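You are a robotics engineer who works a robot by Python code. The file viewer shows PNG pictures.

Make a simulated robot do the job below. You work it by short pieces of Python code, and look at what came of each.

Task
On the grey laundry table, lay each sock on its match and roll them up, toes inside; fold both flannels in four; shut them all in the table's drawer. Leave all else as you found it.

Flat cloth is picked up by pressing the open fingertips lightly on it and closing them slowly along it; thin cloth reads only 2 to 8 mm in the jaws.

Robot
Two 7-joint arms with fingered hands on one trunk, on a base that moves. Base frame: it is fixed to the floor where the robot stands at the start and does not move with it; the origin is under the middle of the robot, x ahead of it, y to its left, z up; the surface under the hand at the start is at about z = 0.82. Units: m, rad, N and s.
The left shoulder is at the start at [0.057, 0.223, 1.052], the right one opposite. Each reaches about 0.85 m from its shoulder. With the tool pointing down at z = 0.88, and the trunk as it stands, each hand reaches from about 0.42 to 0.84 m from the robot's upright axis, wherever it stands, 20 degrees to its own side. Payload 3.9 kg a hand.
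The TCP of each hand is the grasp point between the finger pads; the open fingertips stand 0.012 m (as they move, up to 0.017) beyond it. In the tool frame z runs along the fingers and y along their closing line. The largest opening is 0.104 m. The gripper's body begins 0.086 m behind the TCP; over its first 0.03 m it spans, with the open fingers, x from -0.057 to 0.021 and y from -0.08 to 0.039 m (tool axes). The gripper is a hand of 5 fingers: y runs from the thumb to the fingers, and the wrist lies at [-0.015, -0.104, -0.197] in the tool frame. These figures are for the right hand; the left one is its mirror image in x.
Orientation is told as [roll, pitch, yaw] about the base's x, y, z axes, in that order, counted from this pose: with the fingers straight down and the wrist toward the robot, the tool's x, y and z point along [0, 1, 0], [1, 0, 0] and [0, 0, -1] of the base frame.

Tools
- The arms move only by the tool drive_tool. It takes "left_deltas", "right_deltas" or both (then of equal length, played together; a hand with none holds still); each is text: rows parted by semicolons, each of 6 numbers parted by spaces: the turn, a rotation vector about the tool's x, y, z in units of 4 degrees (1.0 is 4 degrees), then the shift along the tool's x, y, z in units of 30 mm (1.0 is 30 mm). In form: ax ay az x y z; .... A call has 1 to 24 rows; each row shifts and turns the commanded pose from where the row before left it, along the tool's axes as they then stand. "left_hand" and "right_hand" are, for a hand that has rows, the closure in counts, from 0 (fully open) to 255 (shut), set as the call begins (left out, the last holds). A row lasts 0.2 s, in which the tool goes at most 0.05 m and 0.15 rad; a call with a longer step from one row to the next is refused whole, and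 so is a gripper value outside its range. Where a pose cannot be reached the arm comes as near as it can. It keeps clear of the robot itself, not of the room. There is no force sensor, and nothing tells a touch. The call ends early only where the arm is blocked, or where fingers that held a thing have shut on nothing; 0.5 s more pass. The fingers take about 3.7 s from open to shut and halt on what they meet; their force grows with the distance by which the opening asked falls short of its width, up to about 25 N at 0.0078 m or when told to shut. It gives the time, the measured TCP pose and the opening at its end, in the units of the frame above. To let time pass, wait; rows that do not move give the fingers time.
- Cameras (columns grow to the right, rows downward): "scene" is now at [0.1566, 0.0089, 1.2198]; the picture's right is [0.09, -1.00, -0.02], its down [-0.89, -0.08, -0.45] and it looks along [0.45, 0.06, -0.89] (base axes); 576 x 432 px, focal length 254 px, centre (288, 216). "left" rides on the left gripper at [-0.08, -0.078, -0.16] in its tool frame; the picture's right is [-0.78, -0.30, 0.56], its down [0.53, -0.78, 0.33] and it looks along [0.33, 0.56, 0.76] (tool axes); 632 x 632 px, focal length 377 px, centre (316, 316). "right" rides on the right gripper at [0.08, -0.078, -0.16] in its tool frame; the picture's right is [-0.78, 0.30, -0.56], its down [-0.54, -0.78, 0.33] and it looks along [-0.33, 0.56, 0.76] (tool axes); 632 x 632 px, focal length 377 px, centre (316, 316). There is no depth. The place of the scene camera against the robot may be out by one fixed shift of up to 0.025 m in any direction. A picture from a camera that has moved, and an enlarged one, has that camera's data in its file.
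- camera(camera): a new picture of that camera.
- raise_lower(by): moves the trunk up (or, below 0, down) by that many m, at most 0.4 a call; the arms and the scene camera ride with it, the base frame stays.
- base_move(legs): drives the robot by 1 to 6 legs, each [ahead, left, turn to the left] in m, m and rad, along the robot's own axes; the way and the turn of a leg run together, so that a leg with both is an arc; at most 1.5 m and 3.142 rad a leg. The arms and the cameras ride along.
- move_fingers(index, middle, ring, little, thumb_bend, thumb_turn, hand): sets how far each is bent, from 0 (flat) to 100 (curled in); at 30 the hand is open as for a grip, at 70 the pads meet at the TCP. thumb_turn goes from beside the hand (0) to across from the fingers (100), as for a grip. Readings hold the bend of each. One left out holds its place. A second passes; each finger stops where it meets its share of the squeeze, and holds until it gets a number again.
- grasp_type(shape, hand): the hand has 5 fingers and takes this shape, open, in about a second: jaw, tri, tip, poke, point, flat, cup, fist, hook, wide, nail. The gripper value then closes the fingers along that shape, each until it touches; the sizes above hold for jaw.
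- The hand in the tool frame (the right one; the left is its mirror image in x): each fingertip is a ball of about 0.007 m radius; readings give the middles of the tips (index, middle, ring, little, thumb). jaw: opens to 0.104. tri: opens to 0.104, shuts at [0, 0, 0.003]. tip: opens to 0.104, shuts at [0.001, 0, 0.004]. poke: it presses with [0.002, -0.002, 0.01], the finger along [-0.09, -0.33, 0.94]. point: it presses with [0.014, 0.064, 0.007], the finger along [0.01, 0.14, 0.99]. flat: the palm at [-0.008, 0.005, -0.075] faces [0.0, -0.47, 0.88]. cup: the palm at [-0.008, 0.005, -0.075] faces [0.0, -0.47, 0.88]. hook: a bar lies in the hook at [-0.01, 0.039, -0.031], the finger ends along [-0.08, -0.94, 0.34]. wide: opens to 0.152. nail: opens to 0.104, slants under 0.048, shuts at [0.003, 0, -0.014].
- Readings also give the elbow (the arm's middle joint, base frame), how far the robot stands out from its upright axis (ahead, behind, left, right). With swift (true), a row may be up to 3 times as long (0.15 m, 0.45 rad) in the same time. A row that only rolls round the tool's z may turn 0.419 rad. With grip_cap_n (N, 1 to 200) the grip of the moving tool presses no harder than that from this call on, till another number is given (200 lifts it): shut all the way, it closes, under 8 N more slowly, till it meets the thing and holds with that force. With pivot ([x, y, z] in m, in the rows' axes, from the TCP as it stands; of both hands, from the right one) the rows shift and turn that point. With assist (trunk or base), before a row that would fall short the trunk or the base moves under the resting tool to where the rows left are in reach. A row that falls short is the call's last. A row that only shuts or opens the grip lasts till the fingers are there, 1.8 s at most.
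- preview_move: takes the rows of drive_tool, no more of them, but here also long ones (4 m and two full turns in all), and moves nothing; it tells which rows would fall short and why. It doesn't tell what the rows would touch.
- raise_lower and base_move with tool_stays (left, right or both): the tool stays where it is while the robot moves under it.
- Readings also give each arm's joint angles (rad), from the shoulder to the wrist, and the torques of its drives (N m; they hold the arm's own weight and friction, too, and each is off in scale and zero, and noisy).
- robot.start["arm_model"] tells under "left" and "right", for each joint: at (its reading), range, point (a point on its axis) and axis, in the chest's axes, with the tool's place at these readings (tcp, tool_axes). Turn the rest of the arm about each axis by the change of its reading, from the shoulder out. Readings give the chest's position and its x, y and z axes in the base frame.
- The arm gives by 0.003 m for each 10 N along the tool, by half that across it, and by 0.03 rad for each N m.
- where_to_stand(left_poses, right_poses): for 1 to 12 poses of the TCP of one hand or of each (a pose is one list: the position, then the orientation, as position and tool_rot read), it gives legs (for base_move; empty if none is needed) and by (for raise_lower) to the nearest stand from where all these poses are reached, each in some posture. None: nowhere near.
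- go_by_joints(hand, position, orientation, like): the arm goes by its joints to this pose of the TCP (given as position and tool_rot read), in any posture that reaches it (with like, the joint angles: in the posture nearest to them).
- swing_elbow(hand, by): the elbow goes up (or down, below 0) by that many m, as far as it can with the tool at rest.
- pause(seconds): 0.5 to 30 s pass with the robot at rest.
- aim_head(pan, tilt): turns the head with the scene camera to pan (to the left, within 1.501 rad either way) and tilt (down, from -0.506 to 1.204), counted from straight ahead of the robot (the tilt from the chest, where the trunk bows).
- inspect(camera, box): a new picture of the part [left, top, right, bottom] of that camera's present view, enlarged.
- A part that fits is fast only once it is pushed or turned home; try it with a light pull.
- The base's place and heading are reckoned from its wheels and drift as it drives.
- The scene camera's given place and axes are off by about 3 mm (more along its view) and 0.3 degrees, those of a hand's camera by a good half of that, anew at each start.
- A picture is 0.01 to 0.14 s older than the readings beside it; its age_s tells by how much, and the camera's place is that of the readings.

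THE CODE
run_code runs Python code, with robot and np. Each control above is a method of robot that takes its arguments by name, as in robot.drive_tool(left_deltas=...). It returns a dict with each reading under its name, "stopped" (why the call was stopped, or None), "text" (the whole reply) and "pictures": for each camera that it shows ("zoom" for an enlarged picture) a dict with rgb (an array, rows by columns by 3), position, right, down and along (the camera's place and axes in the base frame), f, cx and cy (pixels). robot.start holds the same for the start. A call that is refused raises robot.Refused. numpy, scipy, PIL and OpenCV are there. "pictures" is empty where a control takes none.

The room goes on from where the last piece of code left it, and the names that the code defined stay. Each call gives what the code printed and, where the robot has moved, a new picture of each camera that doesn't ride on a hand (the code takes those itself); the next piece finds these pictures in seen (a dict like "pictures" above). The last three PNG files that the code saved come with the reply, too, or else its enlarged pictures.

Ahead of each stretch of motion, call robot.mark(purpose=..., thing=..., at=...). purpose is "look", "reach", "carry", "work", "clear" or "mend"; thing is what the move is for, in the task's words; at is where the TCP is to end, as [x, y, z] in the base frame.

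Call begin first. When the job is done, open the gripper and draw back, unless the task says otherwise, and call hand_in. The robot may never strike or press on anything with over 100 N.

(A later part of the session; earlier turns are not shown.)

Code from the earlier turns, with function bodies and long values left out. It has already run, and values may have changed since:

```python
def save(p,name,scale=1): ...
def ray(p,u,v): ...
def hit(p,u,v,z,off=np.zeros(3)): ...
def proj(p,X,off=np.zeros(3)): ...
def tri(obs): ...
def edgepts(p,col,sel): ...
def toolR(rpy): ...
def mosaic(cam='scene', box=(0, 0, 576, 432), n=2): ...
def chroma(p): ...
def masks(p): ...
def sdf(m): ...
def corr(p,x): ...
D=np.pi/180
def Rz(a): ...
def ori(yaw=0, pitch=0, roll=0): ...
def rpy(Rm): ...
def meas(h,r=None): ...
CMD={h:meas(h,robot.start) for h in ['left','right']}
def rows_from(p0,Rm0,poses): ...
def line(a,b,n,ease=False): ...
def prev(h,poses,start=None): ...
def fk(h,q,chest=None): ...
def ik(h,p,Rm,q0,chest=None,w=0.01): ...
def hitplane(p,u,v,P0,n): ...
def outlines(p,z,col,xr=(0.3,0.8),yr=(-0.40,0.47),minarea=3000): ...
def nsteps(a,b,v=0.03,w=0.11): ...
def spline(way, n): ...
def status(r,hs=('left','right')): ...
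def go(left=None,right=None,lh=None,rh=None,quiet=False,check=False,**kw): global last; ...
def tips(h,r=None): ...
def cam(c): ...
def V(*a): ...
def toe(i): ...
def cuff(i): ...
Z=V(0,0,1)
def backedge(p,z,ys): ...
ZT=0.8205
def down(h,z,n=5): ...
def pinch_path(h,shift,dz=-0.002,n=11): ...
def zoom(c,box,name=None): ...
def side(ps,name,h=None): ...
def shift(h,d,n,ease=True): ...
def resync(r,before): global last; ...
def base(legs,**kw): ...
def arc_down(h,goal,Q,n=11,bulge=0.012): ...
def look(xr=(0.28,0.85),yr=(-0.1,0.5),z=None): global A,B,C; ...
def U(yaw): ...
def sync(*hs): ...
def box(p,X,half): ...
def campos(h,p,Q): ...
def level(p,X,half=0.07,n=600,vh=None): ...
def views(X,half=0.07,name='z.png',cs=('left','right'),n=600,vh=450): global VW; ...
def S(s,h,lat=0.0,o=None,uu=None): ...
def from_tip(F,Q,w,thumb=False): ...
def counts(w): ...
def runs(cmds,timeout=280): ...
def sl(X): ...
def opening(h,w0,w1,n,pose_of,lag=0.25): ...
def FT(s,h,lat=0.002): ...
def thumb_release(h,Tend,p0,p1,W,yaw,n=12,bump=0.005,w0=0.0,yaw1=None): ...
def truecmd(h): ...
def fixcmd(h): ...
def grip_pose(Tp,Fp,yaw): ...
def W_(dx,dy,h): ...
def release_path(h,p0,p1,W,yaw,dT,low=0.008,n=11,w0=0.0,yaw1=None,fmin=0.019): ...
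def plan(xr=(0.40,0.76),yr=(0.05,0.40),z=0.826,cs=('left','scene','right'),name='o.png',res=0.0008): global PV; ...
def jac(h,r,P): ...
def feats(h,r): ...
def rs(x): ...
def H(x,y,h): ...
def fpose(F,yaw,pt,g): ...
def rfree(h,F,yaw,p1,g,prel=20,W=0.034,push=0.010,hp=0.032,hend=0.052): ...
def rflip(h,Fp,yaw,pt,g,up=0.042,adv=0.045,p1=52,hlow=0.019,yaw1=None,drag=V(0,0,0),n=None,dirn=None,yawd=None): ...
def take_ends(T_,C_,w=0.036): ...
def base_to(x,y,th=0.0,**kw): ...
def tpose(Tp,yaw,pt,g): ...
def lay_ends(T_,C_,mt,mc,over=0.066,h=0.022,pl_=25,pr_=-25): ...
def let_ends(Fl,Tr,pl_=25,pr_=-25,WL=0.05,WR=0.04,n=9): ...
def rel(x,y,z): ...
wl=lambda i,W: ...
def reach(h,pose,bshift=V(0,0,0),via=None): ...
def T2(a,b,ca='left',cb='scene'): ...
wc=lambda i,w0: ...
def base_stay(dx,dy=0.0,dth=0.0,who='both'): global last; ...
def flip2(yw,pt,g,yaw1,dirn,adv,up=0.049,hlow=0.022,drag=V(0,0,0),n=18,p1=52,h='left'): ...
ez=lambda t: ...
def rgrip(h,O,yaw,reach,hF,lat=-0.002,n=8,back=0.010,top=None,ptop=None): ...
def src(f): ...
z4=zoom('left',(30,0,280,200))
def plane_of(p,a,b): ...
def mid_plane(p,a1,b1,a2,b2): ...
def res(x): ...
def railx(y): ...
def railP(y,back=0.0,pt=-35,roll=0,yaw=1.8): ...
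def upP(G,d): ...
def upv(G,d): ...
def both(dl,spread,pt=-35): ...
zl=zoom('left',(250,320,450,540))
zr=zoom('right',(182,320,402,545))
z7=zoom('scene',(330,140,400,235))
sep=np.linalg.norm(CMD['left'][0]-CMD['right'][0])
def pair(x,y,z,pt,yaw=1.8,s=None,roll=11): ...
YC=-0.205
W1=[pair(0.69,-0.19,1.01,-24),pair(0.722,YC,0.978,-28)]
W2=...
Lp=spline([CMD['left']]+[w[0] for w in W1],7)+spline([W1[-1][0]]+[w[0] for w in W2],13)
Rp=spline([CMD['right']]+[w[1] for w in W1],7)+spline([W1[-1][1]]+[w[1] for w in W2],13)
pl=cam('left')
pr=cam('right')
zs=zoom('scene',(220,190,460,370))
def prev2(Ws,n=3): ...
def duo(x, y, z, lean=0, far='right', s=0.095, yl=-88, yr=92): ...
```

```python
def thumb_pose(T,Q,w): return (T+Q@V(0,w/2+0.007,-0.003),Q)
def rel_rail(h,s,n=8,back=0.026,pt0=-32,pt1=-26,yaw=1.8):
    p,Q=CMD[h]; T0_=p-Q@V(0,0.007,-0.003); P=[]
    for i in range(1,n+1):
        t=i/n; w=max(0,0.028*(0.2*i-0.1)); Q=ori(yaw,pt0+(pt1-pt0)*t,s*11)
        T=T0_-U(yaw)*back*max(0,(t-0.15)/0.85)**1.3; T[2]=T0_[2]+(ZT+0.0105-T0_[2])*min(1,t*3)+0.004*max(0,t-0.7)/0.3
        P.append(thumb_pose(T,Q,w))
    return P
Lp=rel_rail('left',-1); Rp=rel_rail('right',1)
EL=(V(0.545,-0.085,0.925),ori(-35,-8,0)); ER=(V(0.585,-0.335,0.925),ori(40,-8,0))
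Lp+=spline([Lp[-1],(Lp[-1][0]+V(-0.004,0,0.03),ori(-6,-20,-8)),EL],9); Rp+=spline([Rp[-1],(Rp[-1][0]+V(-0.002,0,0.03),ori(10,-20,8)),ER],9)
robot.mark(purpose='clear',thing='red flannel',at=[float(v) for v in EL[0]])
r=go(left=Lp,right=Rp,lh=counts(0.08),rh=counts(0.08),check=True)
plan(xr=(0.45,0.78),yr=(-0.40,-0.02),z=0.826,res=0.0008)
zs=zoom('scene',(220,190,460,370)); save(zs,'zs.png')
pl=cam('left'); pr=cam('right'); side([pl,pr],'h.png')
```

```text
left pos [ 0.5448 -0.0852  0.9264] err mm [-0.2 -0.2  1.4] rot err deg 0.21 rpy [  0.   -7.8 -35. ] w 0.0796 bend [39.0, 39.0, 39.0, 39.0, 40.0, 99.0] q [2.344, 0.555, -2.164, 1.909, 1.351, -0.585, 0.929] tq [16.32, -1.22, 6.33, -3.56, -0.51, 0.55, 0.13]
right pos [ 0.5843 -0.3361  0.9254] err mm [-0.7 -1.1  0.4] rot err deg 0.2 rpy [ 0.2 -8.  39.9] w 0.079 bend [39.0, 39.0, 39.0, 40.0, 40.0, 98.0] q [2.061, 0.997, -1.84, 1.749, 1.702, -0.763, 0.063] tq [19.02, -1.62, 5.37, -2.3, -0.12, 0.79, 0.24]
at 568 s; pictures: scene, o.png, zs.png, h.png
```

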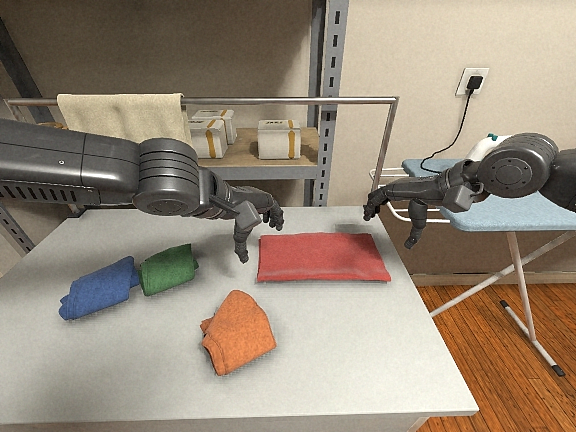

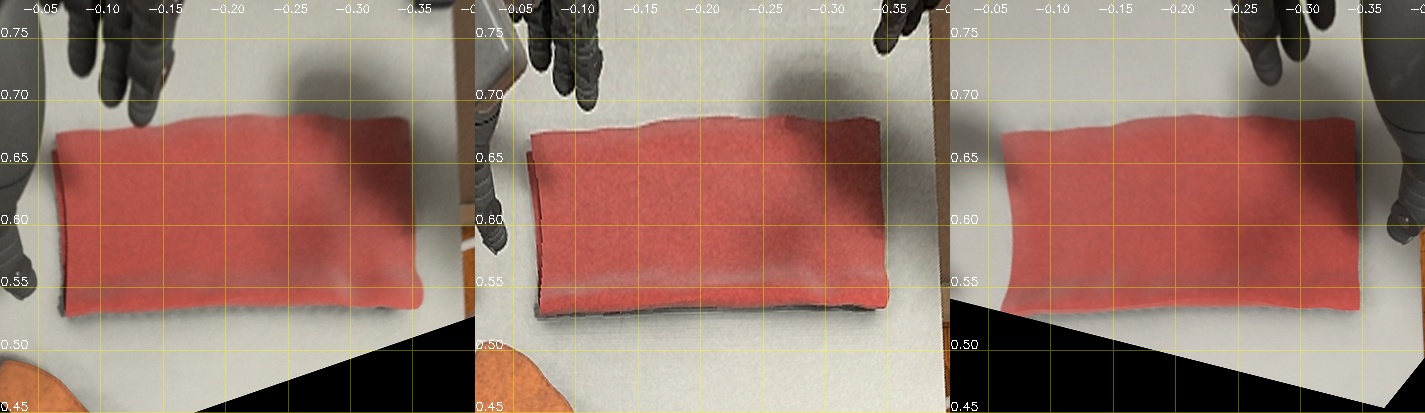

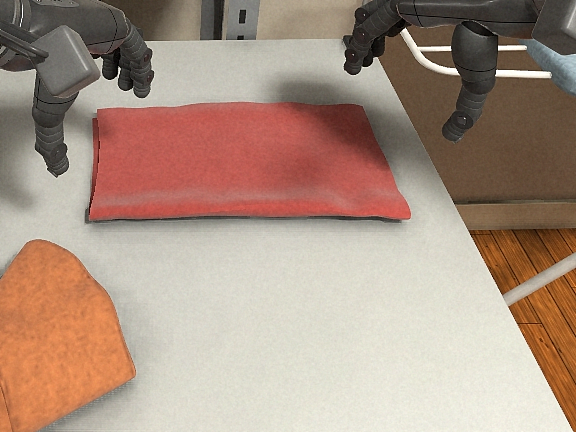

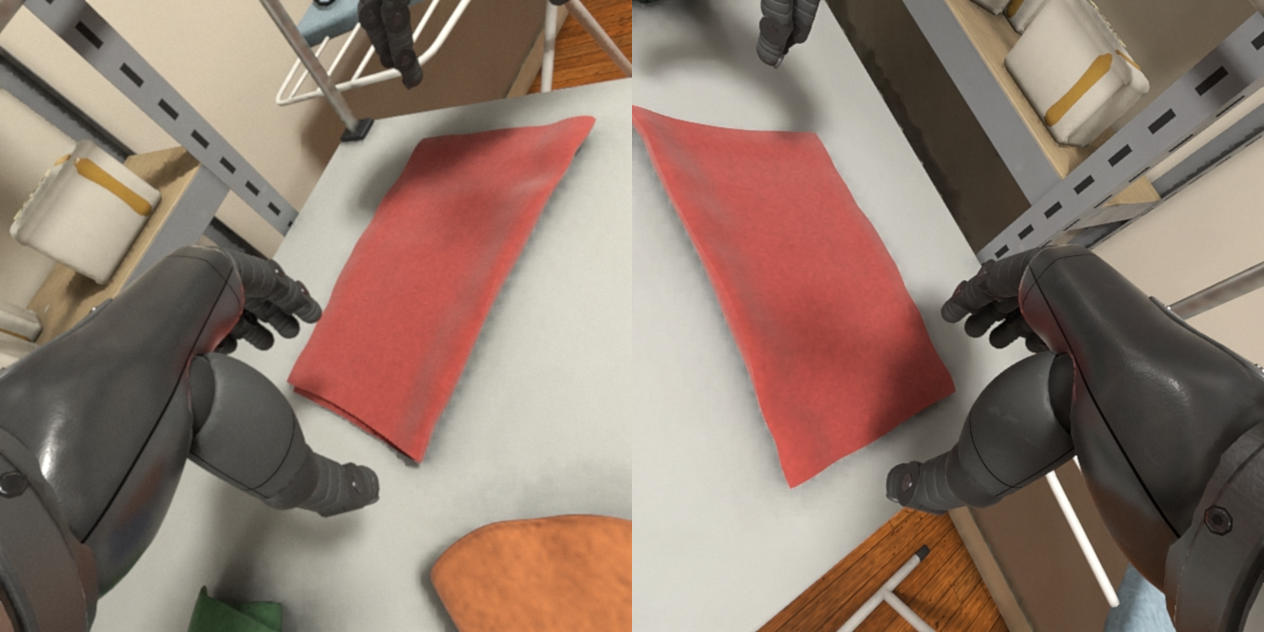

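```python
GL=(V(0.556,-0.2085,0.8365),ori(-88,-1)); GR=(V(0.647,-0.205,0.8365),ori(92,-1))
Lp=spline([CMD['left'],(V(0.545,-0.16,0.905),ori(-68,-4)),(GL[0]+Z*0.035,GL[1]),GL],14)
Rp=spline([CMD['right'],(V(0.645,-0.265,0.905),ori(72,-4)),(GR[0]+Z*0.035,GR[1]),GR],14)
robot.mark(purpose='reach',thing='red flannel',at=[float(v) for v in GL[0]])
r=go(left=Lp,right=Rp,lh=counts(0.072),rh=counts(0.072),check=True)
for h in CMD: print(h,(tips(h)-Z*ZT).round(4).tolist())
pl=cam('left'); pr=cam('right'); side([pl,pr],'h.png')
```

```text
left pos [ 0.5554 -0.2082  0.8383] err mm [-0.6  0.3  1.8] rot err deg 0.18 rpy [ -0.1  -1.1 -87.9] w 0.0738 bend [42.0, 43.0, 42.0, 43.0, 41.0, 99.0] q [1.808, 0.211, -1.754, 1.234, 2.115, -0.89, -0.716] tq [19.15, -0.97, 6.29, -1.73, 0.37, 0.51, 0.06]
right pos [ 0.6464 -0.2059  0.8381] err mm [-0.6 -0.9  1.6] rot err deg 0.24 rpy [-0.1 -1.1 92.2] w 0.0736 bend [42.0, 43.0, 42.0, 43.0, 41.0, 99.0] q [1.716, 0.309, -1.599, 0.777, 2.204, -1.271, -1.239] tq [23.97, 0.17, 3.12, -1.29, 0.49, 0.09, 0.12]
left [[0.5507, -0.2518, 0.0151], [0.5678, -0.251, 0.014], [0.5851, -0.2502, 0.0189], [0.5999, -0.2506, 0.031], [0.5538, -0.1641, 0.0135]]
right [[0.6394, -0.1629, 0.0143], [0.6565, -0.162, 0.0138], [0.6713, -0.1609, 0.0181], [0.6868, -0.1611, 0.0323], [0.6479, -0.2509, 0.0136]]
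at 571 s; pictures: scene, h.png
```

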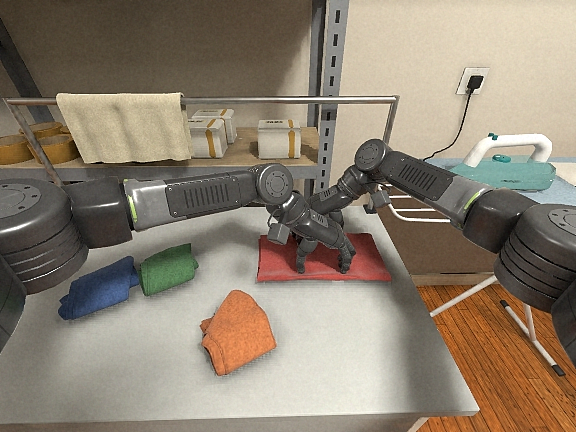

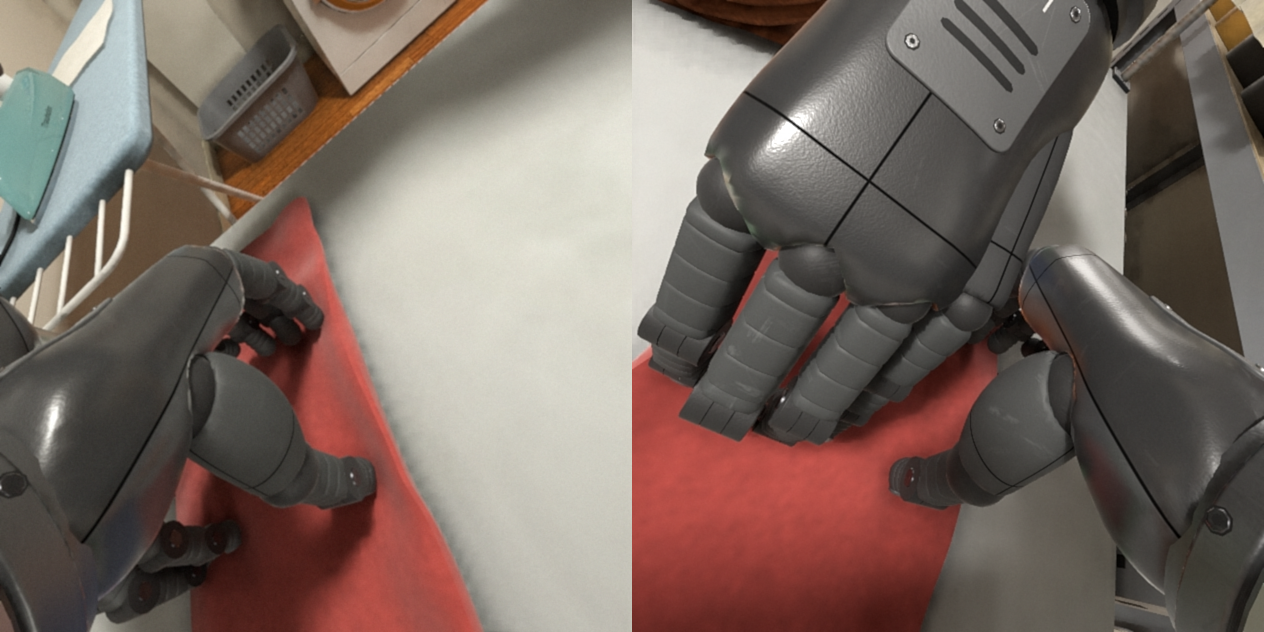

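```python
robot.mark(purpose='work',thing='red flannel',at=[0.556,-0.2085,0.833])
r=go(left=shift('left',(0,0,-0.0037),2),right=shift('right',(0,0,-0.0037),2))
for h in CMD: print(h,(tips(h)-Z*ZT).round(4).tolist())
r=go(left=pinch_path('left',V(0,0,0),-0.0005,14),right=pinch_path('right',V(0,0,0),-0.0005,14),lh=255,rh=255,grip_cap_n=14)
for h in CMD: print(h,(tips(h)-Z*ZT).round(4).tolist())
pl=cam('left'); pr=cam('right'); side([pl,pr],'h.png')
zs=zoom('scene',(240,190,400,310)); save(zs,'zs.png')
```

```text
left pos [ 0.5556 -0.208   0.8361] err mm [-0.4  0.5  3.3] rot err deg 0.3 rpy [  0.   -1.2 -87.8] w 0.0694 bend [42.0, 42.0, 42.0, 43.0, 45.0, 99.0] q [1.801, 0.211, -1.752, 1.229, 2.112, -0.887, -0.719] tq [17.23, -1.26, 5.32, -1.5, 0.27, 0.22, 0.0]
right pos [ 0.6468 -0.2059  0.8365] err mm [-0.2 -0.9  3.7] rot err deg 0.24 rpy [-0.1 -1.1 92.2] w 0.0732 bend [42.0, 42.0, 42.0, 43.0, 42.0, 99.0] q [1.71, 0.304, -1.597, 0.764, 2.203, -1.272, -1.244] tq [20.95, -0.26, 2.25, -1.45, 0.11, 0.19, 0.01]
left [[0.551, -0.2516, 0.013], [0.5681, -0.2507, 0.0119], [0.5853, -0.25, 0.0168], [0.6002, -0.2503, 0.0289], [0.5537, -0.1636, 0.0126]]
right [[0.6398, -0.1629, 0.0127], [0.6569, -0.162, 0.0122], [0.6717, -0.1609, 0.0165], [0.6872, -0.1611, 0.0307], [0.6483, -0.2509, 0.012]]
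left pos [ 0.5556 -0.2097  0.8374] err mm [-0.4 -1.2  5.1] rot err deg 0.23 rpy [  0.1  -1.2 -88. ] w 0.0 bend [69.0, 70.0, 71.0, 72.0, 64.0, 100.0] q [1.801, 0.208, -1.751, 1.223, 2.112, -0.89, -0.723] tq [16.21, 0.07, 3.51, -1.11, -0.01, -0.39, 0.13]
right pos [ 0.6458 -0.2049  0.8375] err mm [-1.2  0.1  5.2] rot err deg 0.3 rpy [-0.1 -1.2 92.2] w 0.004 bend [70.0, 71.0, 72.0, 46.0, 61.0, 100.0] q [1.712, 0.305, -1.597, 0.77, 2.203, -1.271, -1.241] tq [19.57, 1.33, 1.61, -1.51, -0.41, 0.15, -0.03]
left [[0.5496, -0.214, 0.0118], [0.5684, -0.2127, 0.0122], [0.583, -0.2094, 0.0161], [0.5983, -0.2097, 0.0283], [0.5576, -0.1912, 0.0125]]
right [[0.6382, -0.2014, 0.0127], [0.6572, -0.2016, 0.0136], [0.673, -0.2045, 0.017], [0.6876, -0.1645, 0.0287], [0.6455, -0.2249, 0.0137]]
at 579 s; pictures: scene, h.png, zs.png
```

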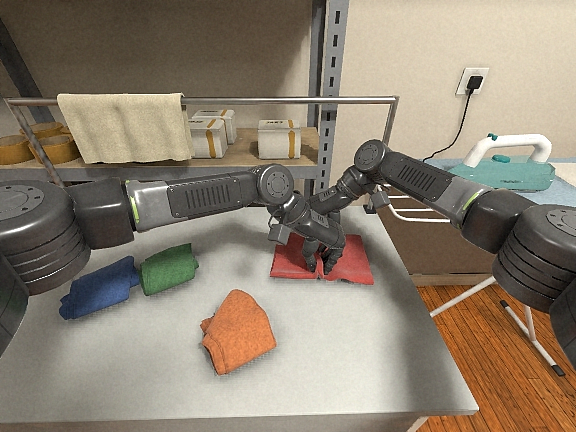

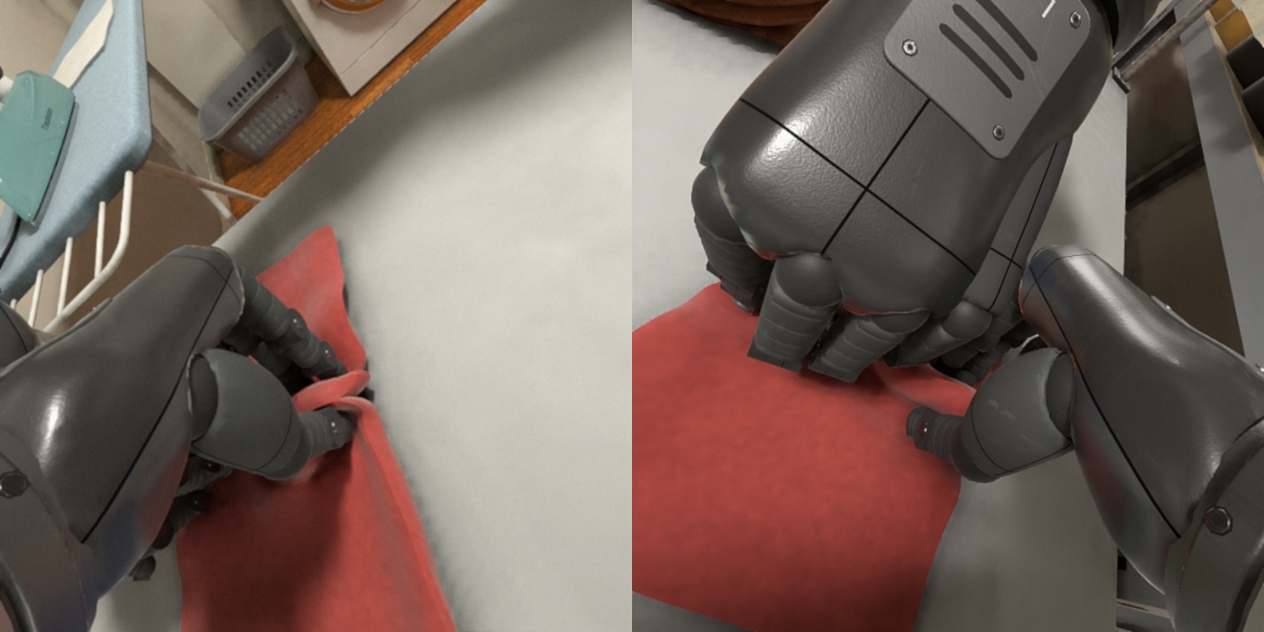

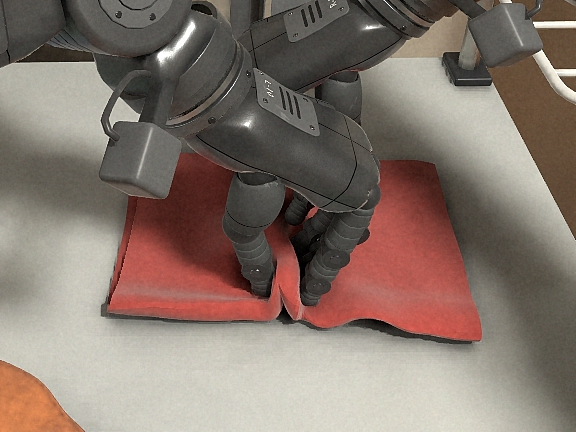

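```python
print([hit(zs,*uv,0.828).round(3) for uv in [(107,312),(287,318),(481,338),(130,198),(436,163)]])
sync()
L0,R0_=CMD['left'],CMD['right']
def mv(P,d): return (P[0]+V(*d),P[1])
W=[(0,0,0.05),(-0.01,-0.005,0.11),(-0.05,-0.025,0.155)]
Lp=spline([L0]+[mv(L0,V(*d)+V(-0.001,0,0)) for d in W],12); Rp=spline([R0_]+[mv(R0_,V(*d)+V(0.001,0,0)) for d in W],12)
robot.mark(purpose='work',thing='red flannel',at=[float(v) for v in Lp[-1][0]])
r=go(left=Lp,right=Rp,check=True)
for h in CMD: print(h,np.array(r[h+'_fingertips']).round(4).tolist())
pl=cam('left'); pr=cam('right'); side([pl,pr],'h.png')
zs=zoom('scene',(250,170,450,320)); save(zs,'zs.png')
```

```text
[array([ 0.539, -0.097,  0.828]), array([ 0.537, -0.201,  0.828]), array([ 0.524, -0.309,  0.828]), array([ 0.636, -0.105,  0.828]), array([ 0.675, -0.316,  0.828])]
left pos [ 0.5052 -0.2344  0.9885] err mm [ 0.6  0.3 -3.9] rot err deg 0.29 rpy [  0.1  -1.  -88.2] w 0.0 bend [69.0, 70.0, 71.0, 71.0, 64.0, 100.0] q [2.08, 0.204, -1.663, 1.347, 2.197, -1.025, -0.492] tq [18.18, 0.1, 6.85, -2.66, 0.77, 0.08, 0.21]
right pos [ 0.5965 -0.2298  0.9867] err mm [-0.3  0.1 -5.8] rot err deg 0.23 rpy [ 0.1 -1.2 92.2] w 0.0004 bend [69.0, 71.0, 72.0, 45.0, 63.0, 100.0] q [1.963, 0.485, -1.564, 1.07, 2.251, -1.396, -0.993] tq [25.07, 1.06, 4.71, -3.49, 0.06, 0.44, -0.04]
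left [[-0.0062, 0.004, 0.0052], [0.0127, 0.0031, 0.0062], [0.0274, 0.0006, 0.0009], [0.0432, 0.0033, -0.0121], [0.0026, -0.0185, 0.004]]
right [[0.0101, 0.0022, 0.0037], [-0.0111, 0.0029, 0.0047], [-0.0272, -0.0006, 0.0], [-0.0426, 0.041, -0.0126], [0.0024, -0.0203, 0.0035]]
at 583 s; pictures: scene, h.png, zs.png
```

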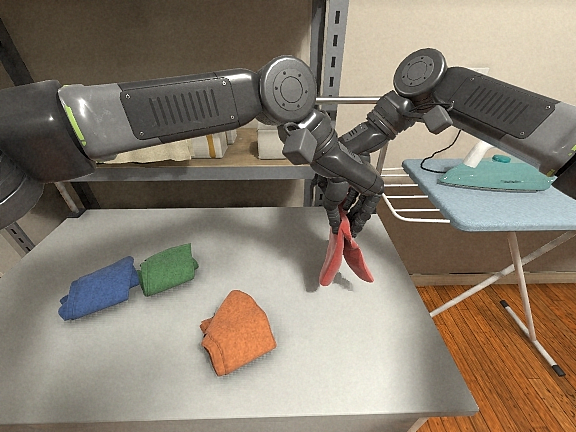

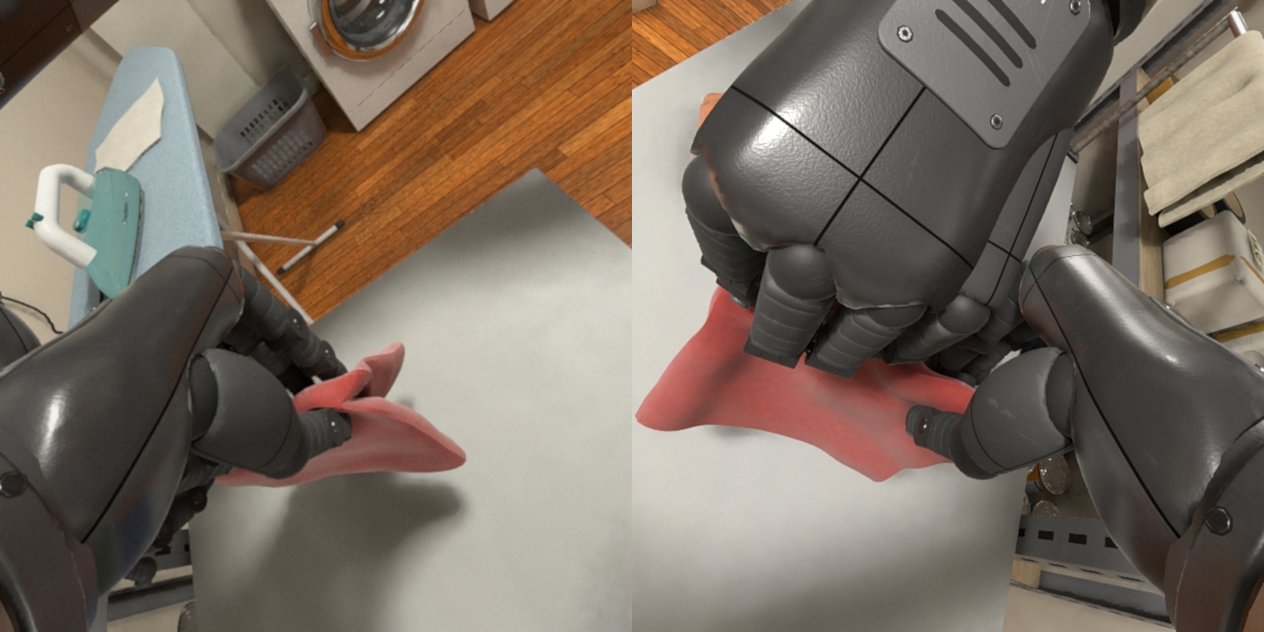

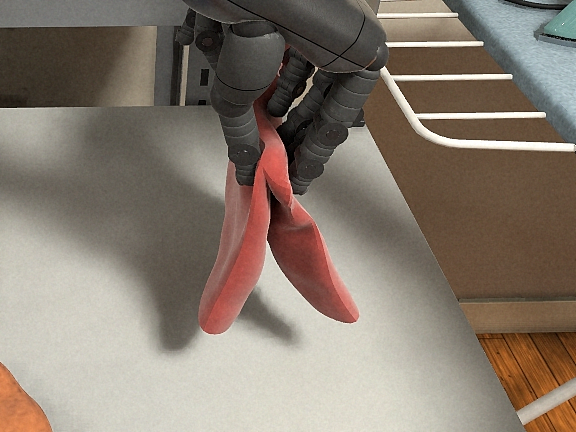

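```python
CMD['left']=(CMD['left'][0]-V(-0.0004,-0.0012,0.0051),ori(-88,-1)); CMD['right']=(CMD['right'][0]-V(-0.0012,0.0001,0.0052),ori(92,-1))
CL=V(0,-0.007,0.004); CR=V(0,-0.009,0.004)
pl_=CMD['left'][0]+CMD['left'][1]@CL; pr_=CMD['right'][0]+CMD['right'][1]@CR; S2=np.linalg.norm(pr_-pl_); print(pl_,pr_,S2)
def duo2(x,y,z,lean,ang=1.8,s=None):
    s=s or S2; v=U(ang)*s/2; Ql=ori(ang-90,-lean); Qr=ori(ang+90,lean)
    return (V(x,y,z)-v-Ql@CL,Ql),(V(x,y,z)+v-Qr@CR,Qr)
XC=0.405
W1=[duo2(0.47,-0.35,0.975,8,-2),duo2(0.42,-0.43,0.945,16,0),duo2(XC,-0.435,0.905,22)]
W2=[duo2(XC,-0.39,0.895,26),duo2(XC,-0.33,0.875,29),duo2(XC,-0.28,0.851,30),duo2(XC,-0.255,ZT+0.019,30)]
Lp=spline([CMD['left']]+[w[0] for w in W1],12)+spline([W1[-1][0]]+[w[0] for w in W2],12)
Rp=spline([CMD['right']]+[w[1] for w in W1],12)+spline([W1[-1][1]]+[w[1] for w in W2],12)
print(robot.preview_move(left_deltas=rows_from(*CMD['left'],Lp),right_deltas=rows_from(*CMD['right'],Rp))['text'])
```

```text
[ 0.50475818 -0.2265751   0.98317844] [ 0.59831161 -0.23892338  0.98314354] 0.09436485780739917
every row is in reach
left fingertips at the last pose, as now bent (base frame): [[0.351, -0.268, 0.845], [0.369, -0.267, 0.844], [0.384, -0.263, 0.847], [0.4, -0.257, 0.859], [0.359, -0.247, 0.834]]
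right fingertips at the last pose, as now bent (base frame): [[0.442, -0.244, 0.834], [0.463, -0.243, 0.833], [0.479, -0.243, 0.839], [0.493, -0.201, 0.829], [0.45, -0.262, 0.846]]
at 584 s; pictures: scene
```

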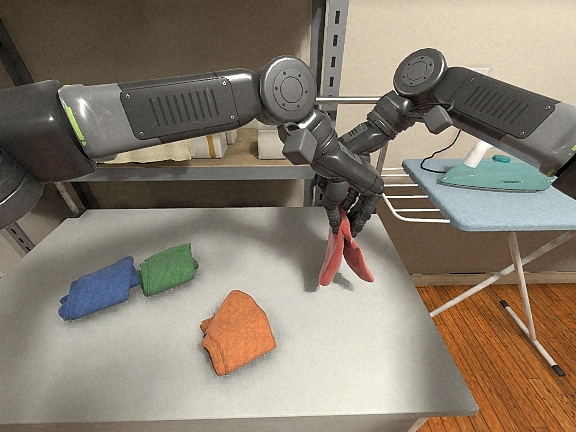

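```python
W2[-1]=duo2(XC,-0.255,ZT+0.0205,30)
Lp=spline([CMD['left']]+[w[0] for w in W1],12)+spline([W1[-1][0]]+[w[0] for w in W2],12)
Rp=spline([CMD['right']]+[w[1] for w in W1],12)+spline([W1[-1][1]]+[w[1] for w in W2],12)
robot.mark(purpose='work',thing='red flannel',at=[float(v) for v in Lp[-1][0]])
r=go(left=Lp,right=Rp)
for h in CMD: print(h,(tips(h)-Z*ZT).round(4).tolist())
pl=cam('left'); pr=cam('right'); side([pl,pr],'h.png')
zs=zoom('scene',(290,260,490,410)); save(zs,'zs.png')
```

```text
left pos [ 0.3581 -0.2608  0.8491] err mm [ 0.1 -0.3  1.1] rot err deg 0.11 rpy [  0.1 -30.  -88.3] w 0.0 bend [69.0, 70.0, 71.0, 72.0, 64.0, 100.0] q [1.634, 0.487, -1.759, 2.079, 1.141, -0.248, 0.251] tq [14.98, -1.42, 5.91, 0.71, 0.16, 0.91, 0.14]
right pos [ 0.451  -0.2439  0.8401] err mm [-0.9 -0.2  0.1] rot err deg 0.37 rpy [ 0.4 29.9 91.9] w 0.0 bend [70.0, 71.0, 72.0, 45.0, 63.0, 100.0] q [1.941, 0.56, -1.801, 1.824, 1.761, -1.299, -0.367] tq [21.15, 0.71, 4.74, -2.37, -0.18, 0.28, 0.06]
left [[0.3525, -0.2684, 0.0264], [0.3722, -0.2671, 0.0249], [0.3855, -0.2609, 0.0282], [0.3993, -0.2559, 0.0405], [0.3595, -0.2484, 0.0171]]
right [[0.4427, -0.2455, 0.0156], [0.4621, -0.2422, 0.0143], [0.4782, -0.2436, 0.0197], [0.4923, -0.2008, 0.0098], [0.4507, -0.2619, 0.0272]]
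at 589 s; pictures: scene, h.png, zs.png
```

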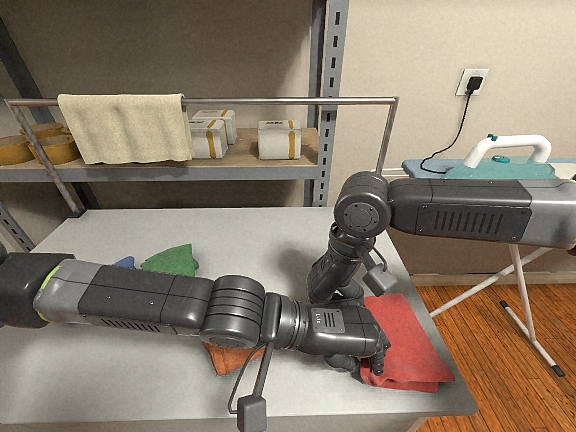

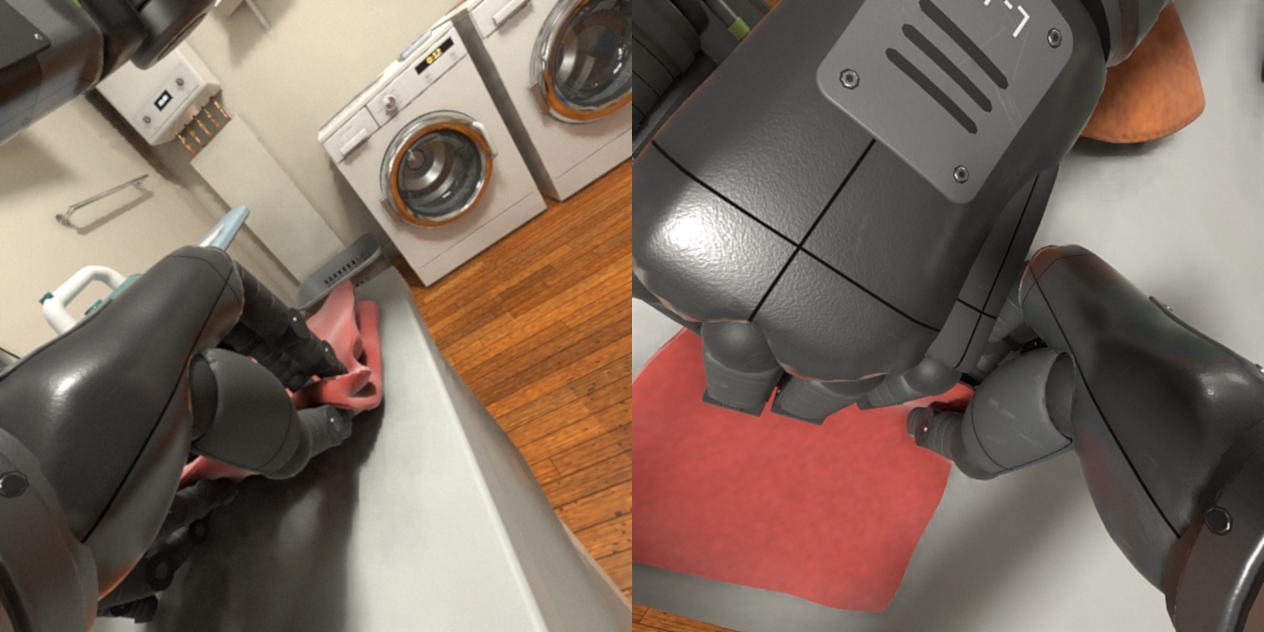

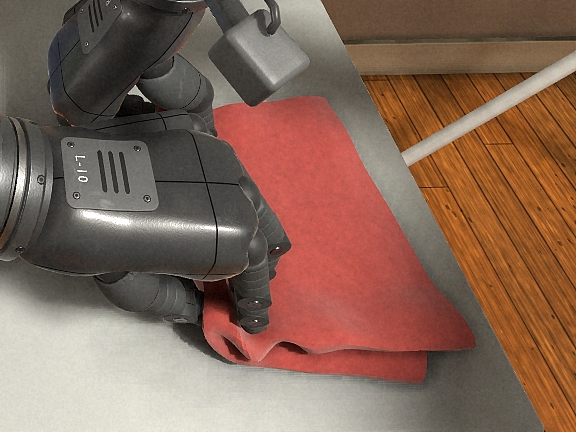

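```python
def rel2(n=9,go_=0.042,lean0=30,lean1=24,ang=1.8,w0=0.006):
    out={}
    for h in ('left','right'):
        p,Q=CMD[h]; sg=-1 if h=='left' else 1
        A0=p+Q@V(0,sg*(w0/2+0.007+(0.006 if h=='left' else -0.006)),0.004); P=[]
        for i in range(1,n+1):
            t=i/n; w=w0+max(0,0.028*(0.2*i-0.1)); ln=lean0+(lean1-lean0)*t
            Q=ori(ang+sg*90,sg*ln)
            A=A0+U(ang+90)*go_*max(0,(t-0.1)/0.9)**1.2; A[2]=A0[2]+(ZT+0.012-A0[2])*min(1,t*3)+0.004*max(0,t-0.7)/0.3
            off=(0.006 if h=='left' else -0.006)*max(0,1-t*3)
            P.append((A-Q@V(0,sg*(w/2+0.007+off),0.004),Q))
        out[h]=P
    return out['left'],out['right']
Lp,Rp=rel2()
EL=(V(0.43,-0.13,0.96),ori(-55,-18,0)); ER=(V(0.54,-0.25,0.96),ori(60,5,0))
Lp+=spline([Lp[-1],(Lp[-1][0]+V(0.004,0.008,0.035),ori(-84,-22)),EL],11); Rp+=spline([Rp[-1],(Rp[-1][0]+V(0.012,0.004,0.035),ori(88,20)),ER],11)
robot.mark(purpose='clear',thing='red flannel',at=[float(v) for v in EL[0]])
r=go(left=Lp,right=Rp,lh=counts(0.056),rh=counts(0.056),check=True)
plan(xr=(0.29,0.55),yr=(-0.42,-0.15),z=0.83,res=0.0006)
zs=zoom('scene',(290,260,490,410)); save(zs,'zs.png')
pl=cam('left'); pr=cam('right'); side([pl,pr],'h.png')
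```

```text
left pos [ 0.4298 -0.1297  0.9609] err mm [-0.2  0.3  0.9] rot err deg 0.16 rpy [ -0.1 -18.1 -55. ] w 0.0571 bend [49.0, 49.0, 48.0, 48.0, 47.0, 100.0] q [1.986, 0.789, -1.606, 2.265, 1.194, -0.764, 0.766] tq [13.62, -1.47, 6.66, -2.4, -0.51, 0.76, 0.08]
right pos [ 0.5398 -0.2511  0.9603] err mm [-0.2 -1.1  0.3] rot err deg 0.24 rpy [ 0.1  5.  60.2] w 0.0561 bend [48.0, 48.0, 48.0, 49.0, 50.0, 100.0] q [2.037, 0.744, -1.639, 1.653, 1.874, -1.133, -0.134] tq [20.9, -0.61, 5.17, -2.62, 0.11, 0.44, 0.12]
at 594 s; pictures: scene, o.png, zs.png, h.png
```

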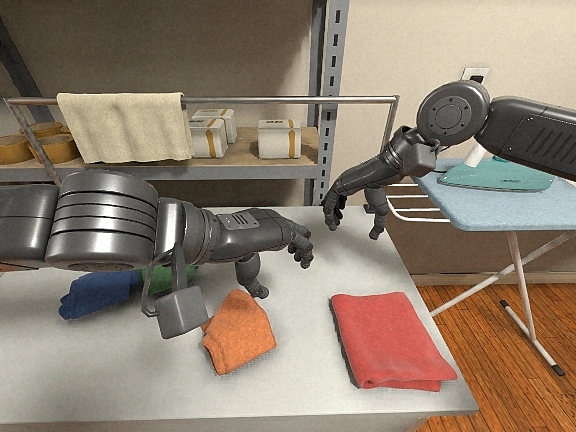

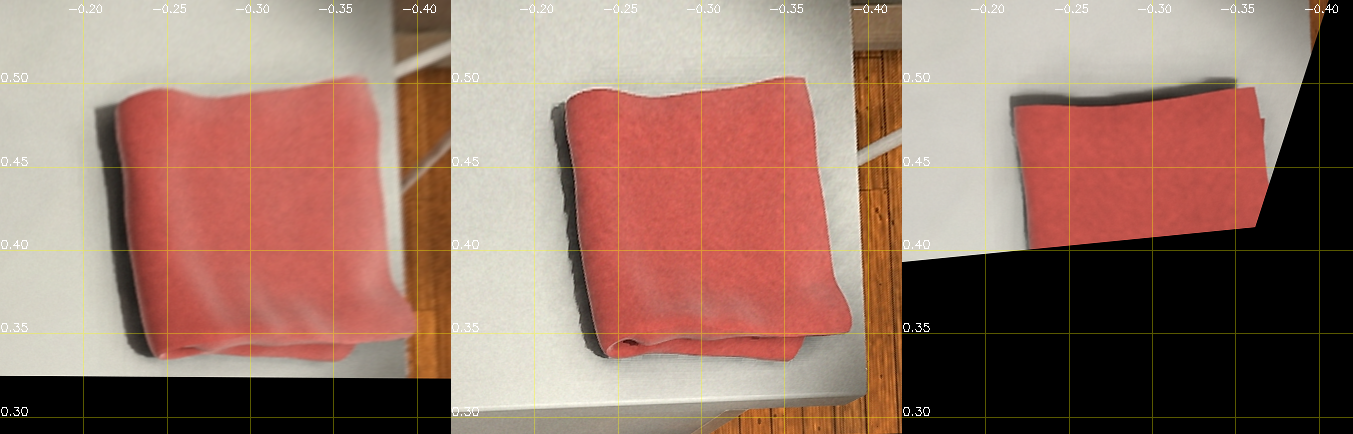

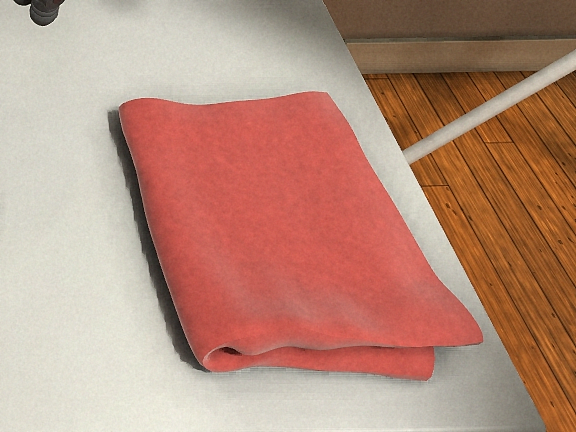

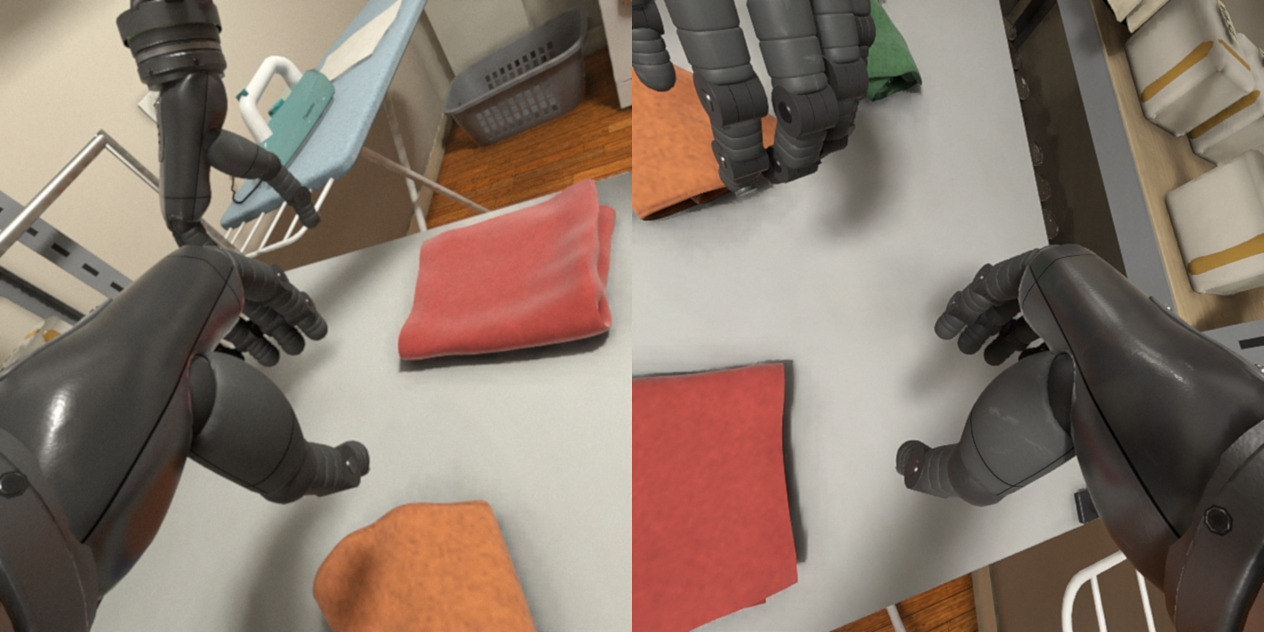

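```python
robot.mark(purpose='reach',thing='beige flannel',at=[0.75,0.32,1.19])
base_to(0.007,0.16,0.01)
ps=cam('scene')
z3=zoom('scene',(150,70,340,200)); save(z3,'z3.png')
print([hitplane(ps,*uv,V(railx(0),0,1),U(1.8)).round(4) for uv in [(200,95),(320,95)]])
```

```text
base [0.0047, 0.1557, 0.016] None [0.4284, 0.1606, 0.961] [0.5383, 0.04, 0.9606]
[array([0.7731, 0.3479, 1.1295]), array([0.7811, 0.0919, 1.1293])]
at 596 s; pictures: scene, z3.png
```

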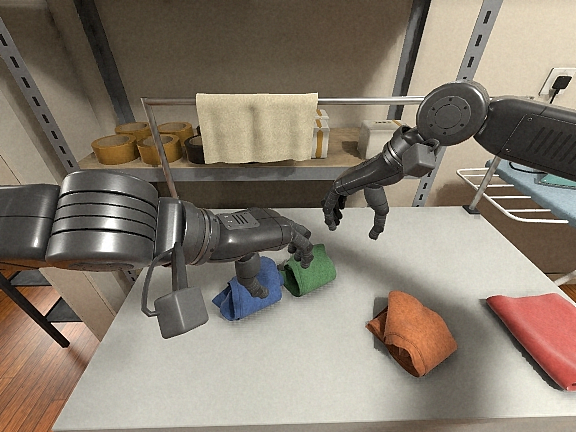

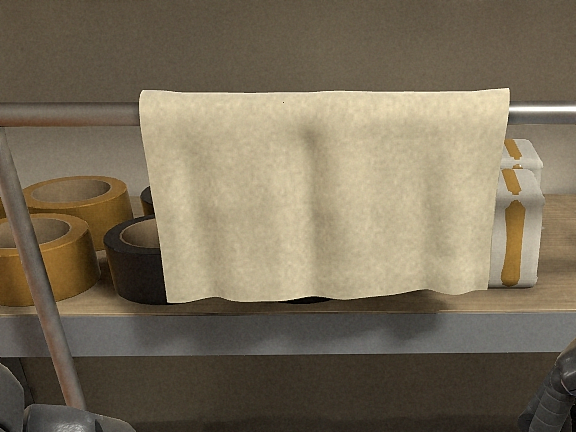

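```python
for uv in [(141,95),(509,93),(0,114),(100,114),(560,113)]: print(hitplane(z3,*uv,V(railx(0),0,1),U(1.8)).round(4))
for uv in [(167,302),(489,289)]: print(hitplane(z3,*uv,V(railx(0)-0.012,0,1),U(1.8)).round(4))
print('old view of the left hem corners',[hitplane(z4,*uv,V(0.77,0.345,1),V(0,1,0)).round(4) for uv in [(360,133),(418,92)]])
for pt in (-5,-10,-15,-20):
    print(pt,reach('right',railP(0.113,0.0,pt,11),via=[railP(0.113,0.06,pt-10,11)]))
for pt in (-20,-25):
    print(pt,reach('left',railP(0.33,0.0,pt,-11),via=[railP(0.33,0.06,pt-5,-11)]))
```

```text
[0.7728 0.3554 1.1294]
[0.781  0.0965 1.1305]
[0.7696 0.4578 1.117 ]
[0.7718 0.3871 1.117 ]
[0.7821 0.0589 1.1173]
[0.7606 0.3629 0.9778]
[0.7688 0.1032 0.988 ]
old view of the left hem corners [array([0.7498, 0.345 , 0.9854]), array([0.7734, 0.345 , 0.9781])]
-5 right hand would fall short: row 4, 5, 6 (row 4: the arm is stretched; short by 0.012 m and 0.035 rad; no clear posture reaches the last pose from here; it does with the base 0.1 m ahead and 0.0 to th
-10 right hand would fall short: row 6 (row 6: the arm is stretched; short by 0.011 m and 0.035 rad; no clear posture reaches the last pose from here; it does with the base 0.1 m ahead and 0.0 to the left
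-15 every row is in reach
-20 every row is in reach
-20 every row is in reach
-25 every row is in reach
at 596 s; pictures: scene
```

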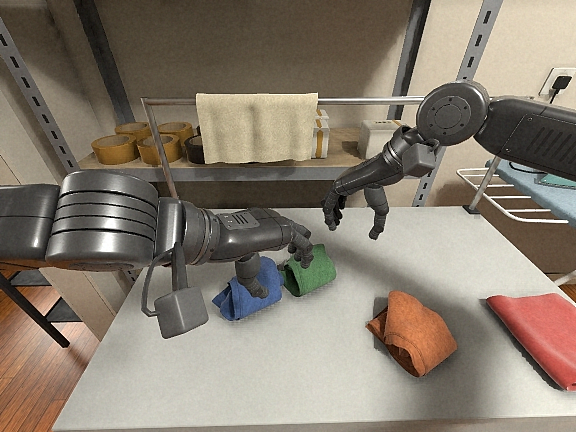

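```python
PL0=railP(0.331,0.06,-27,-11); PR0=railP(0.121,0.06,-21,11)
Lp=spline([CMD['left'],(V(0.52,0.26,1.06),ori(-30,-22,-4)),(V(0.66,0.33,1.17),ori(-6,-27,-10)),PL0],16)
Rp=spline([CMD['right'],(V(0.60,0.03,1.06),ori(36,-8,4)),(V(0.69,0.085,1.17),ori(10,-20,10)),PR0],16)
robot.mark(purpose='reach',thing='beige flannel',at=[float(v) for v in PL0[0]])
r=go(left=Lp,right=Rp,check=True)
zl=zoom('left',(270,340,420,490)); zr=zoom('right',(212,340,362,490)); side([zl,zr],'h.png')
zs=zoom('scene',(150,50,350,200)); save(zs,'zs.png')
for nm,z,y,dy in (('l',zl,0.36,0.015),('r',zr,0.09,-0.015)):
    print(nm,proj(z,V(railx(y),y,1.119)),proj(z,V(railx(y),y+dy,1.119)))
```

```text
left pos [0.7457 0.3402 1.172 ] err mm [-0.3 -1.4  0.5] rot err deg 0.13 rpy [-11.  -27.1   1.7] w 0.0571 bend [49.0, 49.0, 48.0, 48.0, 47.0, 100.0] q [2.18, 0.531, -1.55, 1.101, 1.281, -0.941, 0.731] tq [20.01, -1.78, 5.72, -1.79, -0.58, 0.92, 0.1]
right pos [0.7608 0.1079 1.1733] err mm [ 1.5 -1.  -0.7] rot err deg 0.3 rpy [ 10.8 -20.8   2. ] w 0.0561 bend [48.0, 48.0, 48.0, 49.0, 50.0, 100.0] q [2.234, 0.166, -1.667, 0.737, 1.492, -0.979, 0.679] tq [25.73, 1.03, 3.1, -3.23, -0.37, 0.72, 0.19]
l [268.99473227 358.74053331] [184.13025978 396.03300068]
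r [366.71465329 359.96580769] [451.32403633 402.50922731]
at 601 s; pictures: scene, h.png, zs.png
```

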